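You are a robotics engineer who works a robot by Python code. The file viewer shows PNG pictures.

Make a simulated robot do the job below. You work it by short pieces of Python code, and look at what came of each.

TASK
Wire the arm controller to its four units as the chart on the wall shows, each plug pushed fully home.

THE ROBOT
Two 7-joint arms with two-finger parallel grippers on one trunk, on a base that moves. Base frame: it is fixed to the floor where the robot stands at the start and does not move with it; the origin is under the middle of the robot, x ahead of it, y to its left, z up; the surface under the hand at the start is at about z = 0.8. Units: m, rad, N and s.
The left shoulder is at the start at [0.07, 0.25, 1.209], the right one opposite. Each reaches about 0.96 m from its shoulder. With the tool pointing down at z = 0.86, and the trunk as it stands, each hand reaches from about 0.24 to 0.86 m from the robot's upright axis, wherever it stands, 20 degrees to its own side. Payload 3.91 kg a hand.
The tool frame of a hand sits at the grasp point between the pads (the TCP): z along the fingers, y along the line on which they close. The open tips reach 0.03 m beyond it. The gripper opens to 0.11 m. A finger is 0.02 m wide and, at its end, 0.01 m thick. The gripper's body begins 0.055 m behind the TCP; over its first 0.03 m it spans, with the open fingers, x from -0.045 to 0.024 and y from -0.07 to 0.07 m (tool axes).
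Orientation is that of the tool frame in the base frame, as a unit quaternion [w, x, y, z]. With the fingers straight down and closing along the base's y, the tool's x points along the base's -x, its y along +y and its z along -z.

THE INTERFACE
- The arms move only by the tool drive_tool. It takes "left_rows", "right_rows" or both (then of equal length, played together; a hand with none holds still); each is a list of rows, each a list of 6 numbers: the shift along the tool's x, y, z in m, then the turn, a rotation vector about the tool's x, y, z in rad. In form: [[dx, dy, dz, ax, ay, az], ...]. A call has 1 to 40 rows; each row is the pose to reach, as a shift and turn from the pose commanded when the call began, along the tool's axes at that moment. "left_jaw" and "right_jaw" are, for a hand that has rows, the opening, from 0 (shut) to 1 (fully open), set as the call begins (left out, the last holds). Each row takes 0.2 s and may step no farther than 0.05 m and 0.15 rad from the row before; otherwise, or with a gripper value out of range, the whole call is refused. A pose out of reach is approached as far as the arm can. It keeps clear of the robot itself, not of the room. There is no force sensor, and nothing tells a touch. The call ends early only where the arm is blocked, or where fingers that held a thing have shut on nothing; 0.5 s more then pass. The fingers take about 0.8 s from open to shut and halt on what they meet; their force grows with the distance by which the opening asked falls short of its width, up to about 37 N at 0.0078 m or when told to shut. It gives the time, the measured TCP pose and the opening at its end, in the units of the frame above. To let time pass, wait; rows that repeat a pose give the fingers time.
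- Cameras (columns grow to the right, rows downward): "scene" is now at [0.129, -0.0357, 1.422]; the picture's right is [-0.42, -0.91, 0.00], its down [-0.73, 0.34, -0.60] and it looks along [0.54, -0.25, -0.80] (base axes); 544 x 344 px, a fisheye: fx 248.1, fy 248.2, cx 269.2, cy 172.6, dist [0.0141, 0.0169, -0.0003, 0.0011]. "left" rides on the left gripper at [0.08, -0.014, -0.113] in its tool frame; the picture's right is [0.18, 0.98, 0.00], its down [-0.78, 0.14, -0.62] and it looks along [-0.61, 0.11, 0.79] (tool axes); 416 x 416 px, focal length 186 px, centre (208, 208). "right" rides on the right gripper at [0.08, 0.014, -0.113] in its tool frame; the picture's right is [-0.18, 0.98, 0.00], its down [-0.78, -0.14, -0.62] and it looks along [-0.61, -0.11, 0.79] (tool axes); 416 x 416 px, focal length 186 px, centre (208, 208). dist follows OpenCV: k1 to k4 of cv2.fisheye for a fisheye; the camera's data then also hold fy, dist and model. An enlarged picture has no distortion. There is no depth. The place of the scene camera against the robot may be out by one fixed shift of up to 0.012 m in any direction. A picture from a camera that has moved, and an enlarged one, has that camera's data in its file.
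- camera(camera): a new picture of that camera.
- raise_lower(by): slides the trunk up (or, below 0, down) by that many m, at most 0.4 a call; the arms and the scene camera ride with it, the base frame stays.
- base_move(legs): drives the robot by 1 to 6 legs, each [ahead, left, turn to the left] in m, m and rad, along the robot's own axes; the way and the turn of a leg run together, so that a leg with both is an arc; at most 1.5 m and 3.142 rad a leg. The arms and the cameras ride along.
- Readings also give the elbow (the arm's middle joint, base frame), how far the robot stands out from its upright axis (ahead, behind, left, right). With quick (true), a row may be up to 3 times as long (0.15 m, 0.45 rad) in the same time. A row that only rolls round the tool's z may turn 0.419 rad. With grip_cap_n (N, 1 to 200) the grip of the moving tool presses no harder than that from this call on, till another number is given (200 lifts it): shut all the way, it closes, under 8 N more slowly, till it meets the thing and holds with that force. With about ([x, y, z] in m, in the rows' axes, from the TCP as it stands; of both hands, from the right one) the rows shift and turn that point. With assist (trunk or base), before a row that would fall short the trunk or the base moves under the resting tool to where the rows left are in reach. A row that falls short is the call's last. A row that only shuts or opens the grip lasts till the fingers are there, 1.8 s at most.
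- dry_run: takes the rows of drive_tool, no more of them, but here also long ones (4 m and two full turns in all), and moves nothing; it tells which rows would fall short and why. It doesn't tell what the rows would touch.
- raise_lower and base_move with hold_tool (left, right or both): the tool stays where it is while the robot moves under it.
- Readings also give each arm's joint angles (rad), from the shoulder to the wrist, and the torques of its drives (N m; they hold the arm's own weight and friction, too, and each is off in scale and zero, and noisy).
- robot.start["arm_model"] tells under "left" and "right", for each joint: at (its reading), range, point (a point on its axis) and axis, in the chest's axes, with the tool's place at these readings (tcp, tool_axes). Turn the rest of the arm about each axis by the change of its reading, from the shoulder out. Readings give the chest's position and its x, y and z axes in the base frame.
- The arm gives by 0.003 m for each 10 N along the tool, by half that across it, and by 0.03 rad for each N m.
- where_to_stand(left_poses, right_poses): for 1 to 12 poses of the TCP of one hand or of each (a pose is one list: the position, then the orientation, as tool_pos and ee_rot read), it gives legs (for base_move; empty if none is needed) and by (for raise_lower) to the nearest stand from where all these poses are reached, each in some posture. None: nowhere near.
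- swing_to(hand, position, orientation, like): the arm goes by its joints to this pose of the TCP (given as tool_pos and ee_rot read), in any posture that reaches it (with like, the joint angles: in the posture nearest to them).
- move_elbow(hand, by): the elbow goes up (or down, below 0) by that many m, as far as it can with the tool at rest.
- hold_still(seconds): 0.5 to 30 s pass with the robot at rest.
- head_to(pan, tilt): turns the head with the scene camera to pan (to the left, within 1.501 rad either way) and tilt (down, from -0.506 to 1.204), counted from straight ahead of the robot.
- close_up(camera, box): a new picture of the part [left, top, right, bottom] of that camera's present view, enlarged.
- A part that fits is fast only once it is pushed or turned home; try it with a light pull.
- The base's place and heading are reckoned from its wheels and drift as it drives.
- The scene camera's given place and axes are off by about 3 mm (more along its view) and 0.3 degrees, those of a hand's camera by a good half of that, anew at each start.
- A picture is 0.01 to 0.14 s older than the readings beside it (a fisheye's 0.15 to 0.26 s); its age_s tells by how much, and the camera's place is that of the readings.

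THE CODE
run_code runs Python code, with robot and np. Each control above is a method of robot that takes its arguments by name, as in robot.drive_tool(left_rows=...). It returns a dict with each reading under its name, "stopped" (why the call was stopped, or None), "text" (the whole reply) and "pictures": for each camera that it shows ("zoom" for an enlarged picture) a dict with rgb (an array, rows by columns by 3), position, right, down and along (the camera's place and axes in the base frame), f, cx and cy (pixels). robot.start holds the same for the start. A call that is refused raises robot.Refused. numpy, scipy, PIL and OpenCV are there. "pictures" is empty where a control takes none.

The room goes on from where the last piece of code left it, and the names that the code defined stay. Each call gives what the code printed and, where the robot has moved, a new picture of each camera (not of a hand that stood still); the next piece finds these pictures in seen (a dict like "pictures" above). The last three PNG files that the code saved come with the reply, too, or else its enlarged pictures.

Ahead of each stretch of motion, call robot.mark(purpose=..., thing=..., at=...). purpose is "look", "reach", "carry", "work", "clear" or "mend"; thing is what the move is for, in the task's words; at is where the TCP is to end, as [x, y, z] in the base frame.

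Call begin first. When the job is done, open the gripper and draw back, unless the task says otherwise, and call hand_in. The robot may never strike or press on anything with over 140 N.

Request:
begin()

```text
The code runs in /workdir/runs/start0.
t: 0.0
left_tool_pos: [0.6842, 0.1814, 1.1577]
left_ee_rot: [0.0, -0.001, 1.0, 0.001]
left_gripper_width: 0.1099
left_joint angles: [1.503, 0.466, -1.066, 1.339, 1.386, -2.014, 0.815]
left_joint torques: [27.63, -0.5, 11.26, 0.28, 0.16, -0.29, -0.24]
left_elbow: [0.4357, 0.4125, 1.1954]
right_tool_pos: [0.4415, -0.3745, 1.0765]
right_ee_rot: [-0.001, 0.0, 1.0, 0.0]
right_gripper_width: 0.1103
right_joint angles: [0.866, 1.187, -0.557, 2.183, -1.583, 1.99, -2.276]
right_joint torques: [12.39, 9.54, 7.67, -0.03, -0.05, -0.04, 0.07]
right_elbow: [0.2013, -0.6156, 1.117]
trunk travel left (down, up): [-0.644, 0.296]
robot x, y, heading: [-0.002, -0.0031, -0.001]
stands out: [0.742, 0.29, 0.5, 0.703]
chest position: [0.0051, -0.0014, 1.2091]
chest axes: [[1.0, 0.0, -0.0038], [0.0, 1.0, 0.0009], [0.0038, -0.0009, 1.0]]
head pan, tilt: [-0.438, 0.927]
at 0 s; pictures: scene, right, left
```

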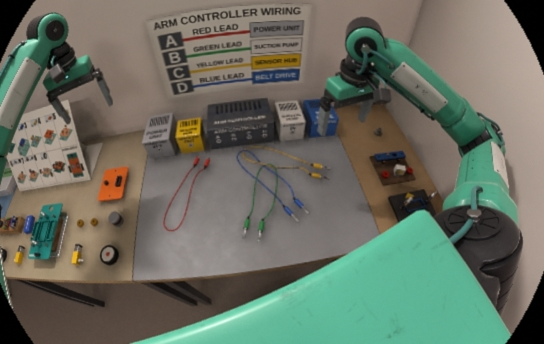

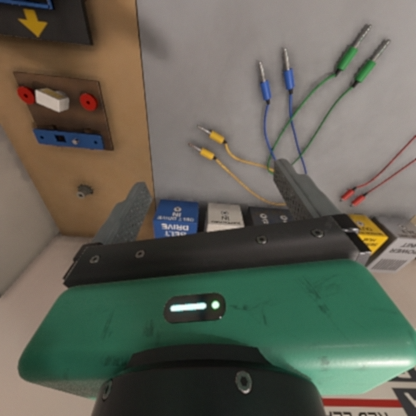

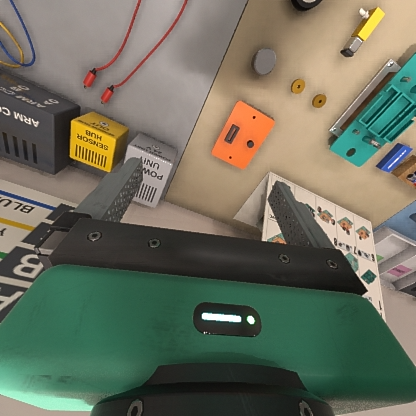

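```python
from PIL import Image
import cv2, json
print({k:(v if k not in('pictures','text') else '...') for k,v in robot.start.items()})
for k,p in robot.start['pictures'].items():
    print(k,{a:(b if a!='rgb' else b.shape) for a,b in p.items()})
def cu(cam,box,name):
    r=robot.close_up(camera=cam,box=box)
    p=r['pictures']['zoom']
    Image.fromarray(p['rgb']).save(name+'.png')
    return p
z1=cu('scene',[140,0,320,105],'z1')
z2=cu('scene',[135,85,245,165],'z2')
z3=cu('scene',[235,85,345,165],'z3')
print({a:(b if a!='rgb' else b.shape) for a,b in z3.items()})
```

```text
{'stopped': None, 'text': '...', 't': 0.0, 'left_tool_pos': [0.6842, 0.1814, 1.1577], 'left_ee_rot': [0.0, -0.001, 1.0, 0.001], 'left_gripper_width': 0.1099, 'left_joint angles': [1.503, 0.466, -1.066, 1.339, 1.386, -2.014, 0.815], 'left_joint torques': [27.63, -0.5, 11.26, 0.28, 0.16, -0.29, -0.24], 'left_elbow': [0.4357, 0.4125, 1.1954], 'right_tool_pos': [0.4415, -0.3745, 1.0765], 'right_ee_rot': [-0.001, 0.0, 1.0, 0.0], 'right_gripper_width': 0.1103, 'right_joint angles': [0.866, 1.187, -0.557, 2.183, -1.583, 1.99, -2.276], 'right_joint torques': [12.39, 9.54, 7.67, -0.03, -0.05, -0.04, 0.07], 'right_elbow': [0.2013, -0.6156, 1.117], 'trunk travel left (down, up)': [-0.644, 0.296], 'robot x, y, heading': [-0.002, -0.0031, -0.001], 'stands out': [0.742, 0.29, 0.5, 0.703], 'chest position': [0.0051, -0.0014, 1.2091], 'chest axes': [[1.0, 0.0, -0.0038], [0.0, 1.0, 0.0009], [0.0038, -0.0009, 1.0]], 'head pan, tilt': [-0.438, 0.927], 'pictures': '...', 'arm_model': {'left': {'at': [1.50308, 0.46583, -1.06587, 1.33832, 1.38597, -2.01341, 0.81559], 'range': [[-1.15192, 2.96706], [-0.40143, 2.56563], [-2.56563, 2.56563], [0.03491, 2.51327], [-2.86234, 2.86234], [-2.00713, 2.00713], [-3.00197, 3.00197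]], 'point': [[0.0654, 0.1755, 0.0004], [0.0654, 0.2511, 0.0004], [0.1724, 0.305, -0.0065], [0.4305, 0.4151, -0.0135], [0.519, 0.3496, 0.0345], [0.6743, 0.1843, 0.1434], [0.6746, 0.1843, 0.0884]], 'axis': [[0.0, -1.0, 0.0009], [0.0639, 0.0009, 0.998], [-0.8916, -0.4491, 0.0575], [0.1609, -0.433, -0.8869], [-0.6173, 0.657, -0.4327], [-0.7274, -0.6862, -0.0041], [-0.0064, 0.0008, 1.0]], 'slides': [False, False, False, False, False, False, False], 'tcp': [0.6755, 0.1842, -0.0466], 'tool_axes': [[-1.0, -0.0011, -0.0064], [-0.0011, 1.0, -0.0008], [0.0064, -0.0008, -1.0]]}, 'right': {'at': [0.86499, 1.18752, -0.55624, 2.18428, -1.58319, 1.99002, -2.27678], 'range': [[-1.15192, 2.96706], [-0.40143, 2.56563], [-2.56563, 2.56563], [0.03491, 2.51327], [-2.86234, 2.86234], [-2.00713, 2.00713], [-3.00197, 3.00197]], 'point': [[0.0654, -0.1733, 0.0007], [0.0654, -0.2489, 0.0008], [0.0996, -0.3602, -0.0281], [0.198, -0.616, -0.0888], [0.2831, -0.5466, -0.0403], [0.4315, -0.3715, 0.0628], [0.4319, -0.3716, 0.0078]], 'axis': [[0.0, -1.0, 0.0009], [-0.6457, -0.0007, -0.7636], [0.2855, -0.9277, -0.2406], [-0.2606, -0.3167, 0.912], [0.5897, 0.6957, 0.4101], [-0.7611, 0.6486, -0.0057], [0.0065, -0.0012, -1.0]], 'slides': [False, False, False, False, False, False, False], 'tcp': [0.4328, -0.3718, -0.1272], 'tool_axes': [[-1.0, -0.0002, -0.0065], [-0.0002, 1.0, -0.0012], [0.0065, -0.0012, -1.0]]}}}
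scene {'position': array([ 0.129 , -0.0357,  1.422 ]), 'right': array([-4.242e-01, -9.056e-01,  8.000e-04]), 'down': array([-0.7266,  0.3399, -0.5971]), 'along': array([ 0.5404, -0.2539, -0.8022]), 'f': 248.1, 'cx': 269.2, 'cy': 172.6, 'fy': 248.2, 'dist': array([ 0.0141,  0.0169, -0.0003,  0.0011]), 'model': 'fisheye', 'age_s': 0.189, 'rgb': (344, 544, 3)}
right {'position': array([ 0.3615, -0.3598,  1.193 ]), 'right': array([ 1.793e-01,  9.838e-01, -6.000e-04]), 'down': array([ 0.7766, -0.1413,  0.6139]), 'along': array([ 0.604 , -0.1105, -0.7894]), 'f': 185.6, 'cx': 208.0, 'cy': 208.0, 'age_s': 0.032, 'rgb': (416, 416, 3)}
left {'position': array([0.605 , 0.1665, 1.2703]), 'right': array([-1.788e-01,  9.839e-01,  6.000e-04]), 'down': array([0.7756, 0.1406, 0.6154]), 'along': array([ 0.6053,  0.1105, -0.7883]), 'f': 185.6, 'cx': 208.0, 'cy': 208.0, 'age_s': 0.043, 'rgb': (416, 416, 3)}
{'position': array([ 0.129 , -0.0357,  1.422 ]), 'right': array([-4.242e-01, -9.056e-01,  8.000e-04]), 'down': array([-0.7266,  0.3399, -0.5971]), 'along': array([ 0.5404, -0.2539, -0.8022]), 'f': 1150.4, 'cx': 166.2, 'cy': 507.8, 'age_s': 0.189, 'rgb': (544, 544, 3)}
at 0 s; pictures: z1.png, z2.png, z3.png
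```

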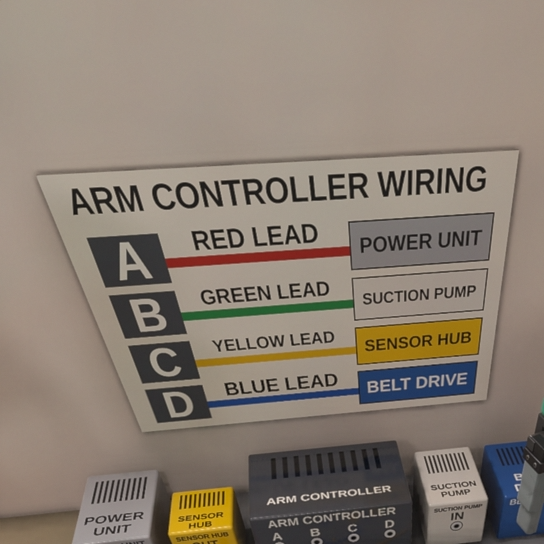

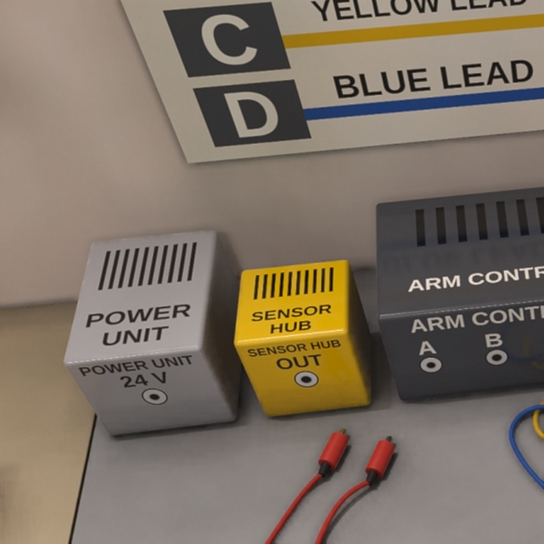

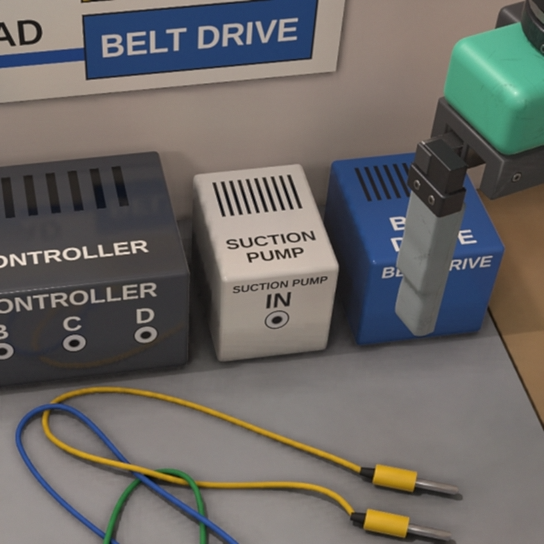

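```python
z4=cu('scene',[225,135,340,250],'z4')
z5=cu('scene',[140,135,250,245],'z5')
z6=cu('right',[180,10,416,246],'z6')
```

```text
at 0 s; pictures: z4.png, z5.png, z6.png
```

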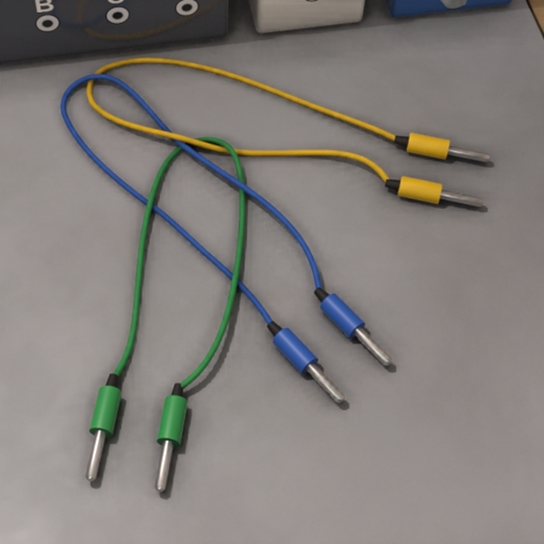

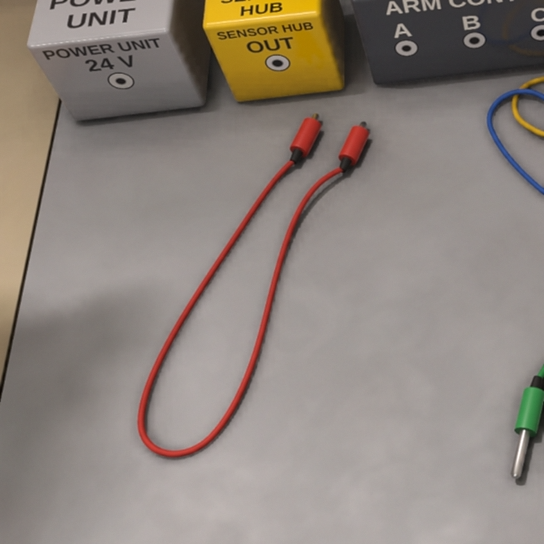

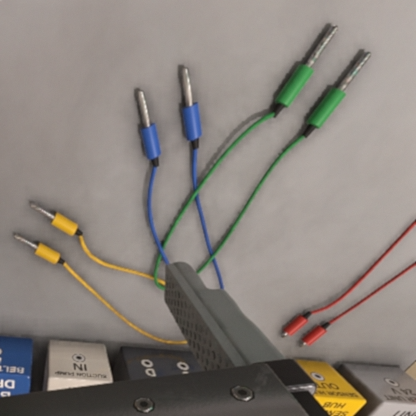

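```python
z7=cu('scene',[232,138,288,194],'z7')
z8=cu('scene',[180,140,225,185],'z8')
z9=cu('left',[60,45,140,125],'z9')
```

```text
at 0 s; pictures: z7.png, z8.png, z9.png
```

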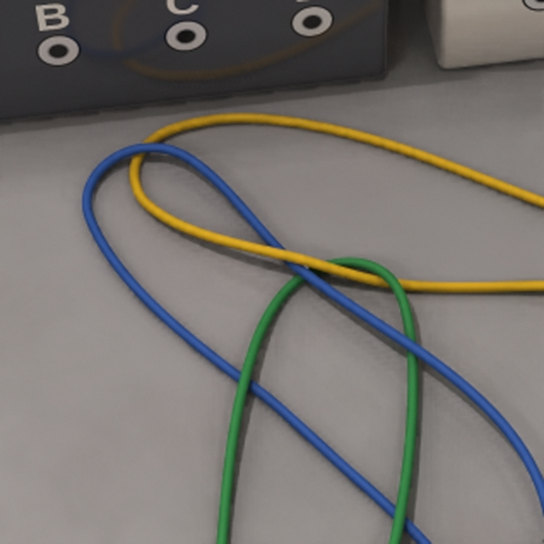

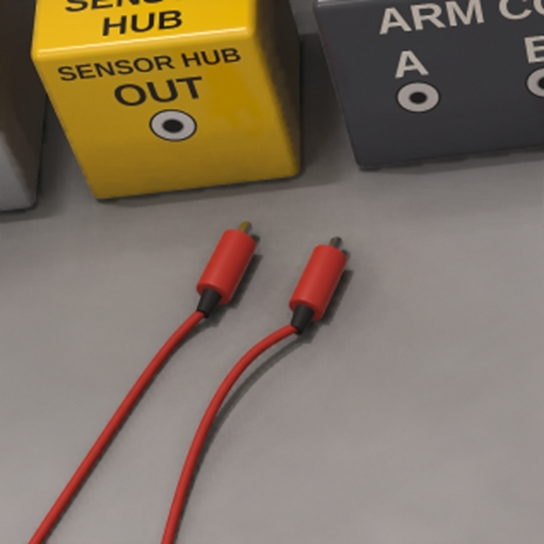

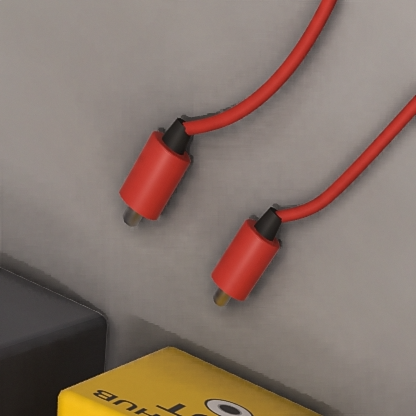

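```python
from scipy.spatial.transform import Rotation as Rot
np.set_printoptions(precision=4,suppress=True,linewidth=160)
def ray(p,u,v):
    if p.get('model')=='fisheye':
        K=np.array([[p['f'],0,p['cx']],[0,p['fy'],p['cy']],[0,0,1]])
        x,y=cv2.fisheye.undistortPoints(np.array([[[u,v]]],float),K,np.array(p['dist'],float))[0,0]
    else:
        x=(u-p['cx'])/p['f']; y=(v-p['cy'])/p.get('fy',p['f'])
    d=x*np.array(p['right'])+y*np.array(p['down'])+np.array(p['along'])
    return np.array(p['position'],float),d/np.linalg.norm(d)
def onz(p,u,v,z):
    o,d=ray(p,u,v); return o+d*(z-o[2])/d[2]
def tri(*obs):
    A=np.zeros((3,3));b=np.zeros(3);rs=[ray(*o) for o in obs]
    for o,d in rs:
        M=np.eye(3)-np.outer(d,d);A+=M;b+=M@o
    X=np.linalg.solve(A,b)
    return X,[round(float(np.linalg.norm(np.cross(X-o,d))),4) for o,d in rs]
def proj(p,X):
    r=np.array(X)-p['position']; x,y,z=r@p['right'],r@p['down'],r@p['along']
    if p.get('model')=='fisheye':
        K=np.array([[p['f'],0,p['cx']],[0,p['fy'],p['cy']],[0,0,1]])
        return cv2.fisheye.distortPoints(np.array([[[x/z,y/z]]]),K,np.array(p['dist'],float))[0,0]
    return np.array([p['cx']+p['f']*x/z,p['cy']+p.get('fy',p['f'])*y/z])
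print(tri((z8,205,315),(z9,277,214)),tri((z8,298,332),(z9,184,123)))
print(tri((z8,247,223),(z9,219,303)),tri((z8,338,238),(z9,130,223)))
print(tri((z8,174,125),(z9,229,409)))
print(tri((z4,91,481),(z6,367,52)),tri((z4,162,491),(z6,333,26)),tri((z4,342,402),(z6,183,66)),tri((z4,390,364),(z6,139,89)),tri((z4,483,204),(z6,30,204)),tri((z4,490,159),(z6,14,235)))
z10=cu('right',[330,175,380,225],'z10')
z11=cu('scene',[232,205,277,250],'z11')
z12=cu('left',[70,60,120,110],'z12')
```

```text
(array([ 0.6774, -0.0221,  0.7964]), [0.0039, 0.0039]) (array([ 0.6525, -0.0528,  0.7984]), [0.0042, 0.0042])
(array([ 0.7145, -0.0495,  0.7992]), [0.004, 0.004]) (array([ 0.6907, -0.0803,  0.7998]), [0.0039, 0.0039])
(array([ 0.7471, -0.0364,  0.8316]), [0.0044, 0.0044])
(array([ 0.3801, -0.0775,  0.7994]), [0.0031, 0.0031]) (array([ 0.3571, -0.1124,  0.7987]), [0.0028, 0.0028]) (array([ 0.3621, -0.2355,  0.7936]), [0.0013, 0.0013]) (array([ 0.3718, -0.2755,  0.7931]), [0.0011, 0.0011]) (array([ 0.456 , -0.4017,  0.7833]), [0.0019, 0.0019]) (array([ 0.4883, -0.4294,  0.7819]), [0.002, 0.002])
at 0 s; pictures: z10.png, z11.png, z12.png
```

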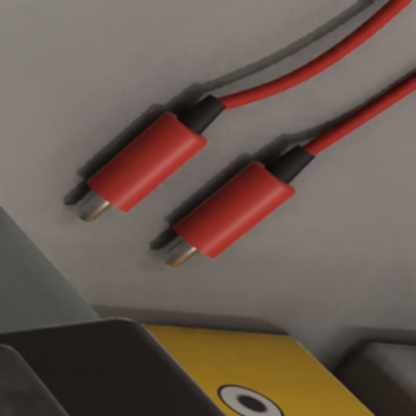

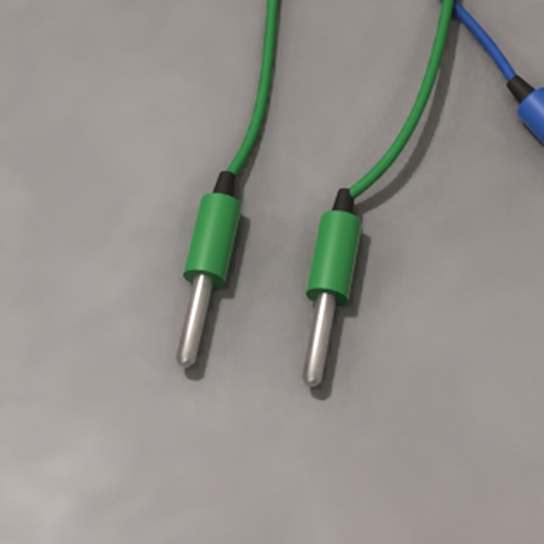

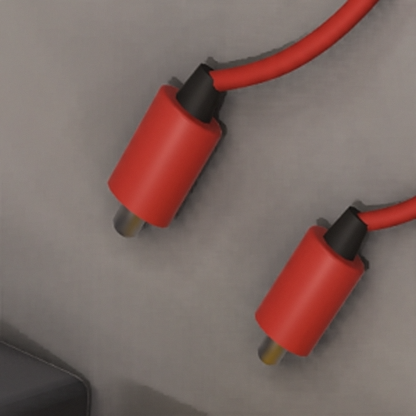

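```python
def cun(cam,c,h):
    r=robot.close_up(camera=cam,box=[c[0]-h,c[1]-h,c[0]+h,c[1]+h]); return r['pictures']['zoom']
def sheet(ps,name,cols=3):
    ims=[np.array(Image.fromarray(p['rgb'] if isinstance(p,dict) else p)) for p in ps]
    H=max(i.shape[0] for i in ims);W=max(i.shape[1] for i in ims)
    rows=(len(ims)+cols-1)//cols
    S=np.zeros((rows*H,min(cols,len(ims))*W,3),np.uint8)
    for k,i in enumerate(ims): S[(k//cols)*H:(k//cols)*H+i.shape[0],(k%cols)*W:(k%cols)*W+i.shape[1]]=i
    Image.fromarray(S).save(name+'.png')
R0=[cun('right',c,35) for c in [(185,215),(250,215),(380,245)]]
L0=[cun('left',c,35) for c in [(36,100),(100,130),(155,155)]]
S0=[cun('scene',c,40) for c in [(175,135),(240,130),(305,120)]]
sheet(R0,'a');sheet(L0,'b');sheet(S0,'c')
print([ (p['f'],p['cx'],p['cy']) for p in R0+L0+S0])
```

```text
[(1103.2, 344.7, 166.4), (1103.2, -41.6, 166.4), (1103.2, -814.2, -11.9), (1103.2, 1230.2, 849.8), (1103.2, 849.8, 671.5), (1103.2, 523.0, 523.0), (1373.7, 848.8, 509.8), (1584.0, 471.3, 560.6), (1543.2, 31.1, 621.9)]
at 0 s; pictures: a.png, b.png, c.png
```

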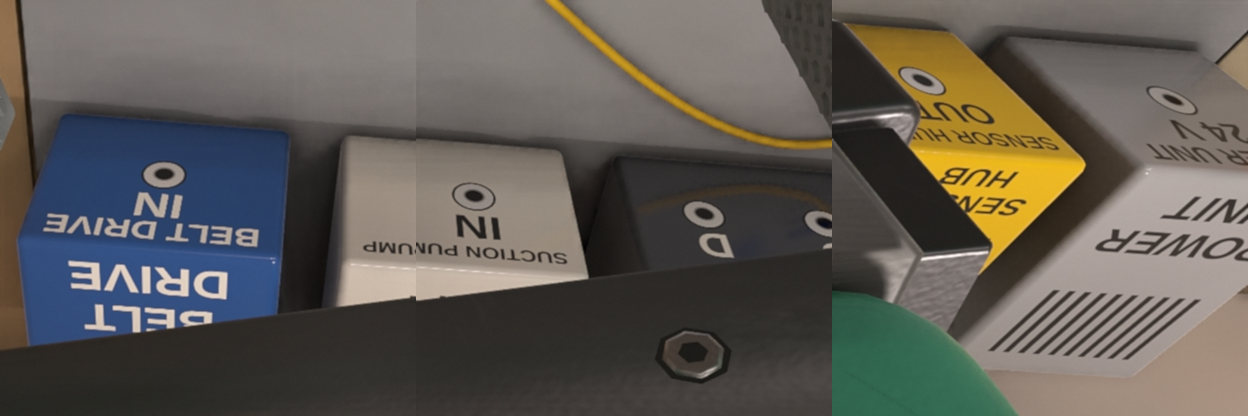

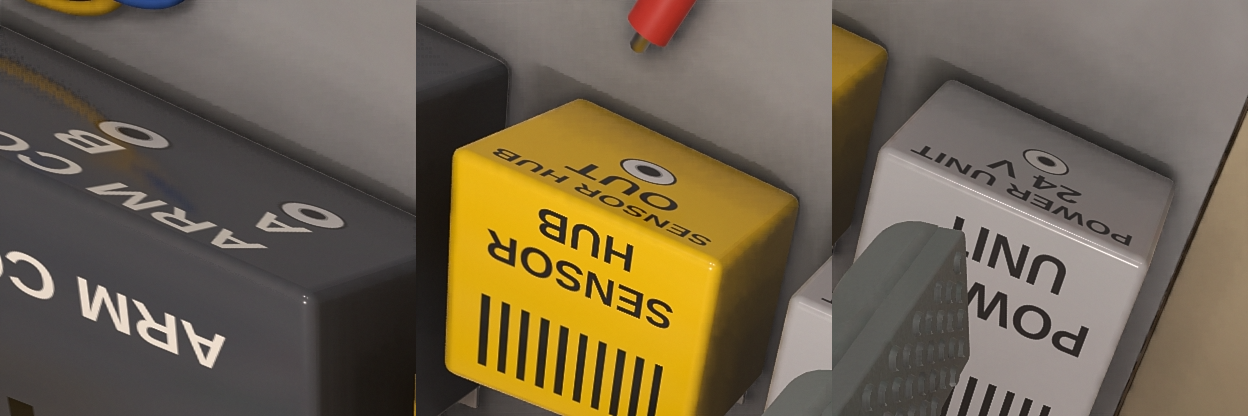

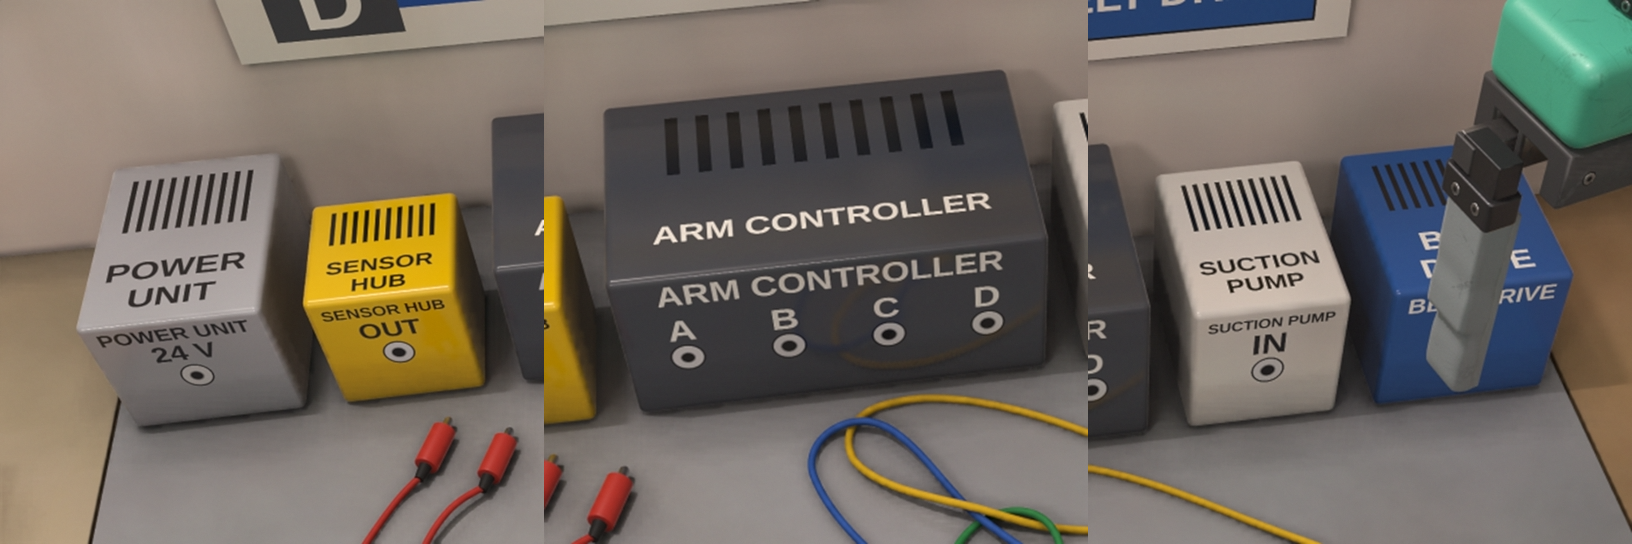

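```python
from scipy.optimize import least_squares
from scipy import ndimage as ndi
def sockc(p,u,v,r=30):
    g=p['rgb'].astype(float).min(2)
    u0,v0=int(round(u)),int(round(v))
    a,b=max(0,v0-r),max(0,u0-r)
    w=g[a:v0+r+1,b:u0+r+1]
    lo=g[v0-2:v0+3,u0-2:u0+3].min(); hi=np.percentile(w,93)
    m=w<(lo+hi)/2
    lab,n=ndi.label(m); l=lab[v0-a,u0-b]
    if l==0: return None
    mm=lab==l
    cy,cx=ndi.center_of_mass(mm)
    return cx+b,cy+a,mm.sum()
obs={ 'belt':[('r',R0[0],164,174)],
 'suc':[('r',R0[1],473-416,196),('s',S0[2],1267-1088,369)],
 'D':[('r',R0[1],703-416,214),('s',S0[1],987-544,322)],
 'C':[('s',S0[1],888-544,334)],
 'B':[('l',L0[0],133,135),('s',S0[1],789-544,345)],
 'A':[('l',L0[0],312,214),('s',S0[1],688-544,356)],
 'sen':[('r',R0[2],922-832,80),('l',L0[1],647-416,171),('s',S0[0],399,351)],
 'pow':[('r',R0[2],1171-832,99),('l',L0[2],1045-832,161),('s',S0[0],197,375)]}
for k in obs:
    for i,(c,p,u,v) in enumerate(obs[k]):
        s=sockc(p,u,v,18); print(k,c,u,v,s)
        obs[k][i]=(c,p,s[0],s[1])
obs.update({
'r1t':[('s',z8,247,223),('l',z12,267,362),('r',z10,169,262)],
'r2t':[('s',z8,338,238),('l',z12,122,233),('r',z10,82,217)],
'r1c':[('s',z8,205,314),('l',z12,356,215),('r',z10,309,153)],
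'r2c':[('s',z8,298,330),('l',z12,210,74),('r',z10,220,102)],
'g1t':[('s',z11,186,366),('r',z6,367,52)],
'g2t':[('s',z11,313,386),('r',z6,334,25)],
'b1t':[('s',z4,342,402),('r',z6,183,66)],
'b2t':[('s',z4,390,364),('r',z6,139,89)],
'y1t':[('s',z4,483,204),('r',z6,30,204)],
'y2t':[('s',z4,490,159),('r',z6,14,235)]})
def adj(p,d):
    q=dict(p);R=Rot.from_rotvec(d[3:])
    q['position']=p['position']+d[:3]
    for a in('right','down','along'): q[a]=R.apply(p[a])
    return q
keys=[k for k in obs if len(obs[k])>1]
X0=np.array([tri(*[o[1:] for o in obs[k]])[0] for k in keys])
def res(x):
    D={'s':x[:6],'r':x[6:12],'l':x[12:18]};X=x[18:].reshape(-1,3);out=[]
    for k,P in zip(keys,X):
        for c,p,u,v in obs[k]:
            out+=list((proj(adj(p,D[c]),P)-[u,v])/(0.7 if k in('suc','D','B','A','sen','pow') else 2))
    out+=list(x[:3]/0.008)+list(x[3:6]/0.005)
    for j in(6,12): out+=list(x[j:j+3]/0.002)+list(x[j+3:j+6]/0.003)
    return np.array(out)
s=least_squares(res,np.r_[np.zeros(18),X0.ravel()],x_scale=0.001)
print(s.x[:18].reshape(3,6),s.cost)
for k,P in zip(keys,s.x[18:].reshape(-1,3)): print(k,P)
DS=s.x[:6].copy()
print(np.round(s.fun,1))
```

```text
belt r 164 174 (np.float64(163.96571428571428), np.float64(173.5885714285714), np.int64(175))
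suc r 57 196 (np.float64(57.76470588235294), np.float64(195.41764705882352), np.int64(170))
suc s 179 369 (np.float64(179.22935779816513), np.float64(369.6238532110092), np.int64(109))
D r 287 214 (np.float64(287.85276073619633), np.float64(213.33128834355827), np.int64(163))
D s 443 322 (np.float64(443.0983606557377), np.float64(322.75409836065575), np.int64(122))
C s 344 334 (np.float64(344.675), np.float64(334.075), np.int64(120))
B l 133 135 (np.float64(133.49367088607596), np.float64(133.1054852320675), np.int64(237))
B s 245 345 (np.float64(244.84), np.float64(345.536), np.int64(125))
A l 312 214 (np.float64(312.6564417177914), np.float64(213.8159509202454), np.int64(163))
A s 144 356 (np.float64(143.82), np.float64(357.05), np.int64(100))
sen r 90 80 (np.float64(90.33333333333333), np.float64(79.79861111111111), np.int64(144))
sen l 231 171 (np.float64(232.55357142857142), np.float64(170.71428571428572), np.int64(168))
sen s 399 351 (np.float64(398.4141414141414), np.float64(351.83838383838383), np.int64(99))
pow r 339 99 (np.float64(340.46153846153845), np.float64(99.45192307692308), np.int64(104))
pow l 213 161 (np.float64(213.95098039215685), np.float64(160.95098039215685), np.int64(102))
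pow s 197 375 (np.float64(196.68354430379748), np.float64(374.873417721519), np.int64(79))
[[ 0.002  -0.0012  0.0118 -0.0007 -0.0012 -0.0012]
 [-0.0004  0.0004 -0.0005 -0.0004 -0.0002  0.0013]
 [ 0.0003 -0.0003 -0.0002  0.0003  0.     -0.0002]] 5.422921403392443
suc [ 0.6505 -0.3707  0.8433]
D [ 0.6773 -0.2779  0.8428]
B [ 0.7054 -0.178   0.8433]
A [ 0.7197 -0.1281  0.8433]
sen [ 0.7466 -0.0352  0.8431]
pow [0.7781 0.0752 0.8433]
r1t [ 0.715  -0.0486  0.8099]
r2t [ 0.6916 -0.0796  0.81  ]
r1c [ 0.677 -0.021  0.811]
r2c [ 0.6541 -0.0516  0.8106]
g1t [ 0.3819 -0.0809  0.8068]
g2t [ 0.3586 -0.1151  0.8068]
b1t [ 0.3631 -0.2381  0.8061]
b2t [ 0.3723 -0.2773  0.8074]
y1t [ 0.4514 -0.3984  0.8064]
y2t [ 0.4813 -0.4238  0.8079]
[ 0.   0.1  0.1  0.1 -0.  -0.1 -0.  -0.1  0.1 -0.1  0.1 -0.2  0.1 -0.1  0.1 -0.2  0.3  0.1  0.1  0.3  0.8  0.4  0.   0.2 -0.   0.1  0.1  0.3 -0.2  0.5 -0.
 -0.1 -0.1  0.4 -0.   0.5 -0.1  0.   0.   0.3 -1.2 -0.9 -0.2 -0.1 -0.4 -0.9 -1.  -0.7 -0.2  0.  -0.3 -0.7  0.   0.   0.1  0.1  0.1  0.1  0.1  0.2  0.2  0.2
  0.3  0.3  0.2  0.1  0.3  0.3 -0.1 -0.1 -0.2 -0.2 -0.1 -0.1 -0.1 -0.1  0.3 -0.2  1.5 -0.1 -0.2 -0.2 -0.2  0.2 -0.2 -0.1 -0.1  0.4  0.2 -0.2 -0.1  0.1  0.
 -0.1]
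at 0 s; pictures: none, as the robot has not moved
```

```python
SK={k:P.copy() for k,P in zip(keys,s.x[18:].reshape(-1,3)) if k in('suc','D','B','A','sen','pow')}
DR=s.x[6:12].copy();DL=s.x[12:18].copy()
SK['C']=onz(adj(S0[1],DS),*obs['C'][0][2:],0.8432); SK['belt']=onz(adj(R0[0],DR),*obs['belt'][0][2:],0.8432)
P=np.array(list(SK.values()));c0=P.mean(0);t=np.linalg.svd(P-c0)[2][0];t*=np.sign(t[1]);t[2]=0
T=t/np.linalg.norm(t);N=np.array([T[1],-T[0],0]);print(N,np.degrees(np.arctan2(N[1],N[0])))
for k in SK: print(k,SK[k],round((SK[k])@N,4),round(SK[k]@T,4))
def topdown(p,cx,cy,half,z=0.808,n=800):
    g=np.linspace(half,-half,n)
    X,Y=np.meshgrid(cx+g,cy+g,indexing='ij')
    r=np.stack([X,Y,np.full_like(X,z)],-1)-p['position']
    x,y,zz=r@p['right'],r@p['down'],r@p['along']
    if p.get('model')=='fisheye':
        K=np.array([[p['f'],0,p['cx']],[0,p['fy'],p['cy']],[0,0,1]])
        uv=cv2.fisheye.distortPoints(np.stack([x/zz,y/zz],-1).reshape(1,-1,2),K,np.array(p['dist'],float)).reshape(n,n,2);u,v=uv[...,0],uv[...,1]
    else: u=p['cx']+p['f']*x/zz;v=p['cy']+p['f']*y/zz
    return cv2.remap(p['rgb'],u.astype('f'),v.astype('f'),cv2.INTER_LINEAR)
def grid(im,cx,cy,half,step):
    n=im.shape[0];im=im.copy()
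    for x in np.arange(np.ceil((cx-half)/step)*step,cx+half,step):
        r=int(round((cx+half-x)/2/half*(n-1)));cv2.line(im,(0,r),(n,r),(255,255,255),1);cv2.putText(im,'%.2f'%x,(2,r-2),0,0.4,(255,255,0),1)
    for y in np.arange(np.ceil((cy-half)/step)*step,cy+half,step):
        r=int(round((cy+half-y)/2/half*(n-1)));cv2.line(im,(r,0),(r,n),(255,255,255),1);cv2.putText(im,'%.2f'%y,(r+2,12),0,0.4,(255,255,0),1)
    return im
W=adj(cun('scene',(245,180),125),DS)
Image.fromarray(grid(topdown(W,0.55,-0.17,0.4,n=1000),0.55,-0.17,0.4,0.1)).save('a.png')
sheet([grid(topdown(adj(z11,DS),0.40,-0.11,0.06,n=600),0.40,-0.11,0.06,0.02),grid(topdown(adj(z12,DL),0.68,-0.05,0.06,n=600),0.68,-0.05,0.06,0.02)],'b')
# box tops
S=adj(S0[1],DS)
def onN(p,u,v,d0):
    o,d=ray(p,u,v);return o+d*(d0-o@N)/(d@N)
D0=c0@N
f=onN(S,611-544,283,D0);print('ctrl top',f, onz(S,607-544,110,f[2])@N-D0, 'bottom',onN(S,643-544,411,D0))
S=adj(S0[0],DS);print('pow top',onN(S,80,332,D0),'sen top',onN(S,306,300,D0),onN(S,137,426,D0))
S=adj(S0[2],DS);print('suc top',onN(S,1195-1088,315,D0),'belt',onN(S,1400-1088,294,D0))
```

```text
[ 0.9615 -0.2748  0.    ] -15.949430423301404
suc [ 0.6505 -0.3707  0.8433] 0.7274 -0.1777
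D [ 0.6773 -0.2779  0.8428] 0.7276 -0.0811
B [ 0.7054 -0.178   0.8433] 0.7272 0.0227
A [ 0.7197 -0.1281  0.8433] 0.7272 0.0746
sen [ 0.7466 -0.0352  0.8431] 0.7275 0.1713
pow [0.7781 0.0752 0.8433] 0.7274 0.2861
C [ 0.6911 -0.2279  0.8432] 0.7271 -0.0292
belt [ 0.6192 -0.4805  0.8432] 0.7274 -0.2918
ctrl top [ 0.7275 -0.1013  0.8988] 0.1347266528725517 bottom [ 0.728  -0.0997  0.807 ]
pow top [0.7907 0.1197 0.8864] sen top [0.7569 0.0016 0.8915] [0.7911 0.1212 0.8068]
suc top [ 0.662  -0.3305  0.8885] belt [ 0.6319 -0.436   0.8874]
at 0 s; pictures: a.png, b.png
```

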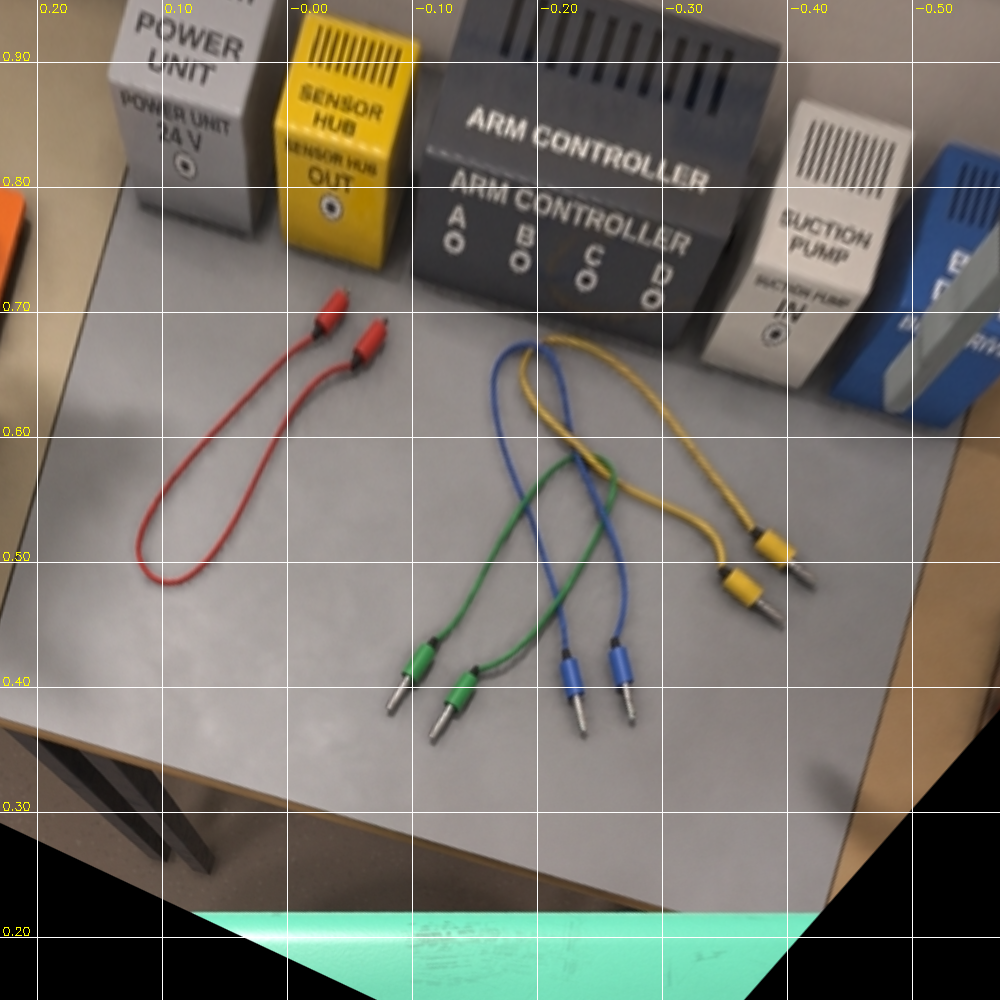

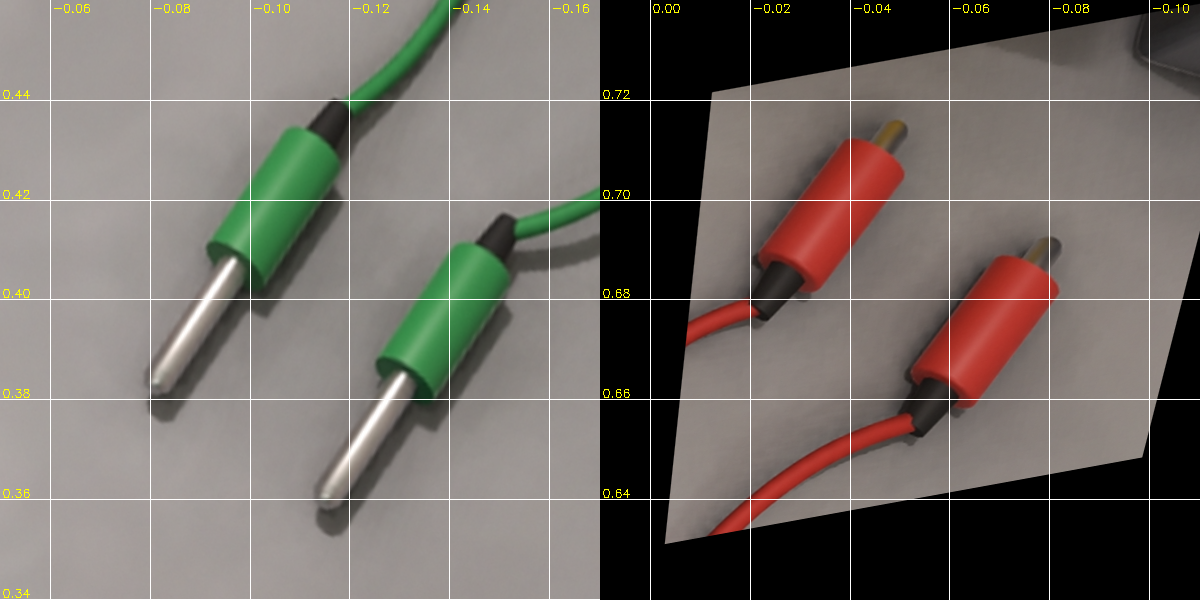

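```python
def q2R(q): return Rot.from_quat([q[1],q[2],q[3],q[0]])
def R2q(R): x=R.as_quat(); return [float(x[3]),float(x[0]),float(x[1]),float(x[2])]
RD=Rot.from_matrix(np.diag([-1.,1,-1]))
def yawR(deg,pitch=0): return Rot.from_euler('z',deg,degrees=True)*Rot.from_euler('y',pitch,degrees=True)*RD
st=robot.start
def pose(h,r=None):
    r=r or st
    return np.array(r[h+'_tool_pos']),q2R(r[h+'_ee_rot'])
def mark_pts(p,pts,col=(255,0,255),r=3):
    im=p['rgb'].copy()
    for X in pts:
        u,v=proj(p,X); cv2.circle(im,(int(round(u*16)),int(round(v*16))),r*16,col,1,cv2.LINE_AA,4)
    return im
p0,Rr=pose('right')
pts=[p0+Rr.apply([x,y,z]) for x in(-.01,.01) for y in(-.055,.055) for z in(0,.03)]
a=adj(cun('scene',(340,105),38),DS);b=cun('right',(125,210),45);c=cun('right',(300,190),45)
sheet([mark_pts(a,pts),mark_pts(b,pts),mark_pts(c,pts)],'a')
p0,Rr=pose('left')
pts=[p0+Rr.apply([x,y,z]) for x in(-.01,.01) for y in(-.055,.055) for z in(0,.03)]
a=adj(cun('scene',(85,95),38),DS);b=cun('left',(120,185),45);c=cun('left',(295,210),45)
sheet([mark_pts(a,pts),mark_pts(b,pts),mark_pts(c,pts)],'b')
def rowfor(h,P,R):
    p0,R0_=pose(h); return list(map(float,np.r_[R0_.inv().apply(P-p0),(R0_.inv()*R).as_rotvec()]))
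up=np.array([0,0,1.])
print(robot.dry_run(left_rows=[rowfor('left',np.array([.697,-.035,.88]),yawR(-36)),rowfor('left',np.array([.697,-.035,.834]),yawR(-36)),rowfor('left',SK['pow']-0.04*N+.024*up,yawR(-16)),rowfor('left',SK['pow']-0.01*N+.024*up,yawR(-16))])['text'])
print(robot.dry_run(left_rows=[rowfor('left',np.array([.674,-.067,.834]),yawR(-36)),rowfor('left',SK['A']-0.01*N+.024*up,yawR(-16))])['text'])
print(robot.dry_run(right_rows=[rowfor('right',np.array([.674,-.067,.834]),yawR(-36)),rowfor('right',SK['A']-0.01*N+.024*up,yawR(-16)),rowfor('right',SK['sen']-0.01*N+.024*up,yawR(-16)),rowfor('right',SK['pow']-0.01*N+.024*up,yawR(-16))])['text'])
```

```text
every row is in reach
every row is in reach
right hand would fall short: row 4 (row 4: joint 2, 4 at its end (1 is at the shoulder); short by 0.02 m and 0.0 rad; the last pose is in reach with the trunk moved by -0.1 m; with assist the robot looks for a place from which the rows are in reach)
at 0 s; pictures: scene, a.png, b.png
```

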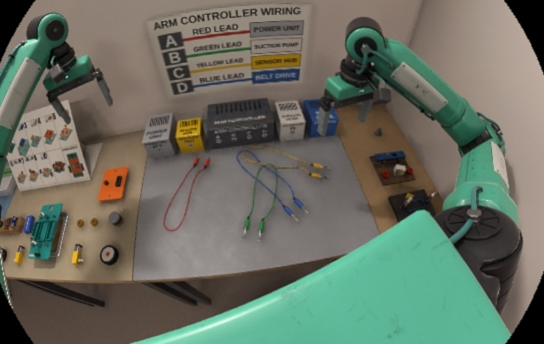

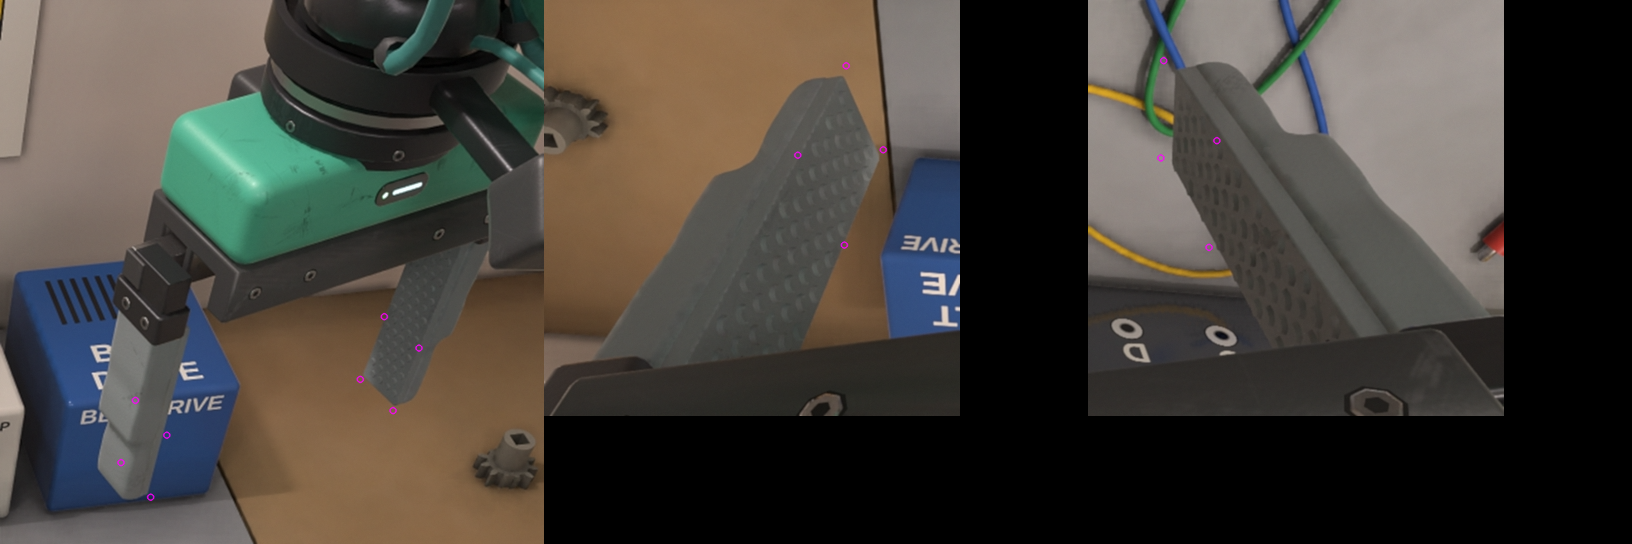

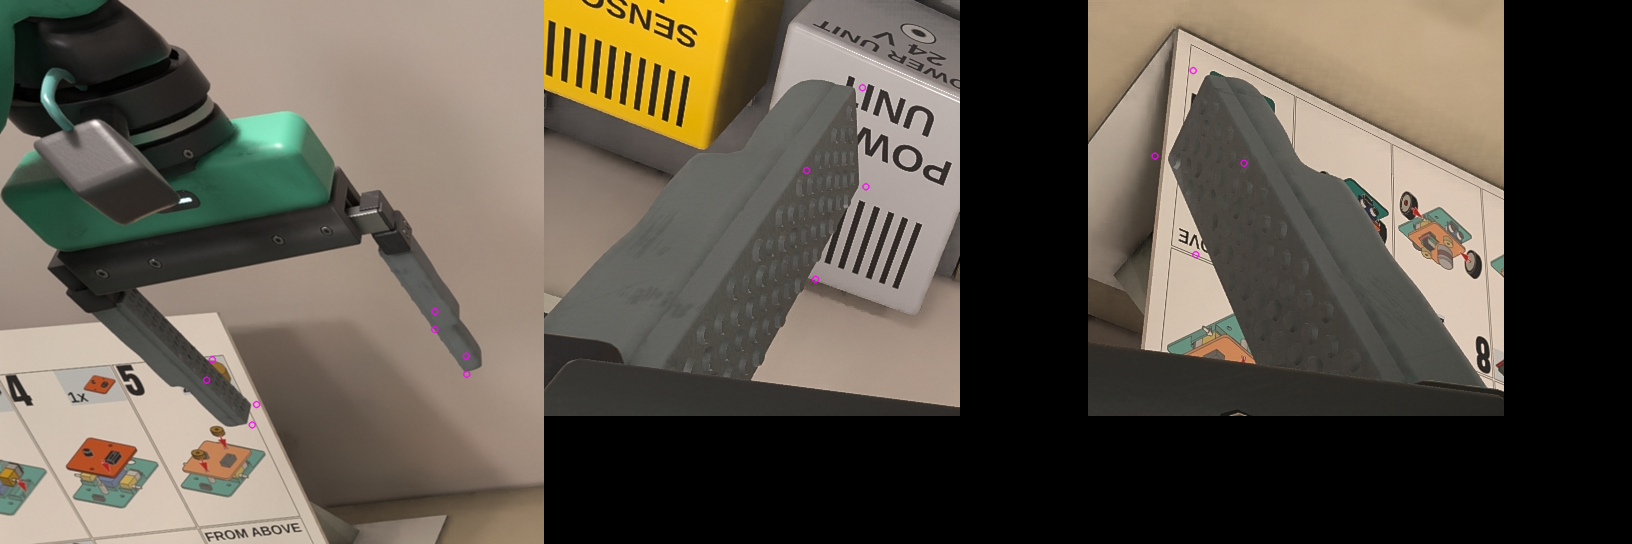

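```python
def colscore(rgb,col):
    a=cv2.GaussianBlur(rgb.astype('f'),(0,0),0.8);r,g,b=a[...,0],a[...,1],a[...,2];s_=a.sum(2)+30
    if col=='red': return (r-np.maximum(g,b))/s_,0.17
    if col=='green': return (g-np.maximum(r,b))/s_,0.085
    if col=='blue': return (b-r)/s_,0.11
    if col=='yellow': return (np.minimum(r,g*1.25)-b)/s_,0.19
TH=np.linspace(0,2*np.pi,48,endpoint=False)
def axis_of(yaw,pit): return np.array([np.cos(yaw)*np.cos(pit),np.sin(yaw)*np.cos(pit),np.sin(pit)])
def projm(p,X):
    r=X-p['position'];z=r@p['along'];return np.stack([p['cx']+p['f']*(r@p['right'])/z,p['cy']+p['f']*(r@p['down'])/z],-1)
def circ(c,a,r):
    e1=np.cross(a,[0,0,1.]);e1/=np.linalg.norm(e1);e2=np.cross(a,e1)
    return c+r*(np.outer(np.cos(TH),e1)+np.outer(np.sin(TH),e2))
def hull(p,c,a,r,s0,s1):
    uv=projm(p,np.r_[circ(c+a*s0,a,r),circ(c+a*s1,a,r)])
    return uv[cv2.convexHull(uv.astype('f'),returnPoints=False)[:,0]]
def sdist(H,pts):
    E=np.roll(H,-1,0)-H;n=np.stack([E[:,1],-E[:,0]],1);n/=np.linalg.norm(n,axis=1)[:,None]+1e-12
    if (H[0]-H.mean(0))@n[0]<0:n=-n
    return (pts@n.T-(H*n).sum(1)).max(1)
def contour(p,col,c,a,pad=0.004):
    sc,th=colscore(p['rgb'],col);m=(sc>th).astype(np.uint8)
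    roi=np.zeros_like(m);cv2.fillPoly(roi,[hull(p,c,a,PR+pad,-PL/2-pad,PL/2+pad).round().astype(np.int32)],1)
    m&=roi
    k=max(3,int(p['f']*0.001/np.linalg.norm(c-p['position']))|1)
    m=cv2.morphologyEx(m,cv2.MORPH_OPEN,cv2.getStructuringElement(cv2.MORPH_ELLIPSE,(k,k)))
    cs,_=cv2.findContours(m,cv2.RETR_EXTERNAL,cv2.CHAIN_APPROX_NONE)
    return max(cs,key=cv2.contourArea)[:,0].astype(float)
PR,PL=0.007,0.029
def fitplug(views,col,c,yaw,free=(0,1,3),pit=0.,pad=0.004,pin=0.032):
    x=np.r_[c,np.radians(yaw),np.radians(pit),PR,PL];free=list(free)
    for it in range(2):
        cs=[contour(p,col,x[:3],axis_of(x[3],x[4]),pad if it==0 else 0.002) for p in views]
        def f(y):
            z=x.copy();z[free]=y;a=axis_of(z[3],z[4])
            return np.concatenate([(sdist(hull(p,z[:3],a,z[5],-z[6]/2,z[6]/2),q)+0.5)*((z[:3]-p['position'])@p['along'])/p['f']*1000 for p,q in zip(views,cs)])
        s_=least_squares(f,x[free],loss='soft_l1' if it==0 else 'cauchy',f_scale=0.25,x_scale=np.array([.001,.001,.001,.05,.05,.001,.001])[free]);x[free]=s_.x
    ims=[]
    for p,q in zip(views,cs):
        im=p['rgb'].copy();a=axis_of(x[3],x[4])
        im[q[:,1].astype(int),q[:,0].astype(int)]=(255,255,255)
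        for H in(hull(p,x[:3],a,x[5],-x[6]/2,x[6]/2),hull(p,x[:3],a,.0027,x[6]/2,x[6]/2+pin)):
            cv2.polylines(im,[(H*16).round().astype(np.int32)],True,(255,0,255),1,cv2.LINE_AA,4)
        ims.append(im)
    print(col,'c',x[:3],'yaw %.1f pit %.1f r %.4f L %.4f med %.2f'%(np.degrees(x[3]),np.degrees(x[4]),x[5],x[6],np.median(abs(s_.fun))))
    return x,ims
def look(cam,X,h=None):
    p=robot.camera(camera=cam)['pictures'][cam];u,v=proj(p,X);h=h or (35 if cam!='scene' else 30)
    H,W_=p['rgb'].shape[:2];u=float(np.clip(round(u),h,W_-h));v=float(np.clip(round(v),h,H-h))
    return cun(cam,(u,v),h)
PLUG={'R1':('red',[.698,-.036,.81],-36),'R2':('red',[.674,-.067,.81],-36),'G1':('green',[.419,-.105,.808],147),'G2':('green',[.396,-.139,.808],147),
'B1':('blue',[.408,-.228,.808],191),'B2':('blue',[.417,-.267,.808],191),'Y1':('yellow',[.481,-.364,.808],228),'Y2':('yellow',[.511,-.39,.808],228)}
ims=[];FIT={}
for k,(col,c,y) in PLUG.items():
    vs=[adj(look('scene',c),DS),adj(look('right',c),DR)]+([adj(look('left',c),DL)] if col=='red' else [])
    FIT[k],im=fitplug(vs,col,np.array(c),y,free=range(7),pin=0.008 if col=='red' else 0.032)
    ims+=[i[i.shape[0]//2-130:i.shape[0]//2+130,i.shape[1]//2-130:i.shape[1]//2+130] for i in im]
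sheet(ims,'a',6)
```

```text
red c [ 0.6966 -0.0354  0.8101] yaw -37.1 pit 0.1 r 0.0070 L 0.0275 med 0.11
red c [ 0.6735 -0.0661  0.8099] yaw -37.0 pit -0.0 r 0.0070 L 0.0275 med 0.14
green c [ 0.418  -0.1048  0.8087] yaw 146.4 pit 1.2 r 0.0070 L 0.0274 med 0.12
green c [ 0.3952 -0.1386  0.8085] yaw 146.3 pit 0.5 r 0.0070 L 0.0273 med 0.10
blue c [ 0.4067 -0.2276  0.8079] yaw 193.6 pit -0.1 r 0.0070 L 0.0273 med 0.12
blue c [ 0.4159 -0.2665  0.8082] yaw 193.5 pit -0.2 r 0.0069 L 0.0274 med 0.13
yellow c [ 0.4794 -0.364   0.8085] yaw 230.5 pit -0.6 r 0.0072 L 0.0285 med 0.11
yellow c [ 0.5098 -0.3894  0.8089] yaw 229.7 pit 0.6 r 0.0072 L 0.0288 med 0.12
at 0 s; pictures: a.png
```

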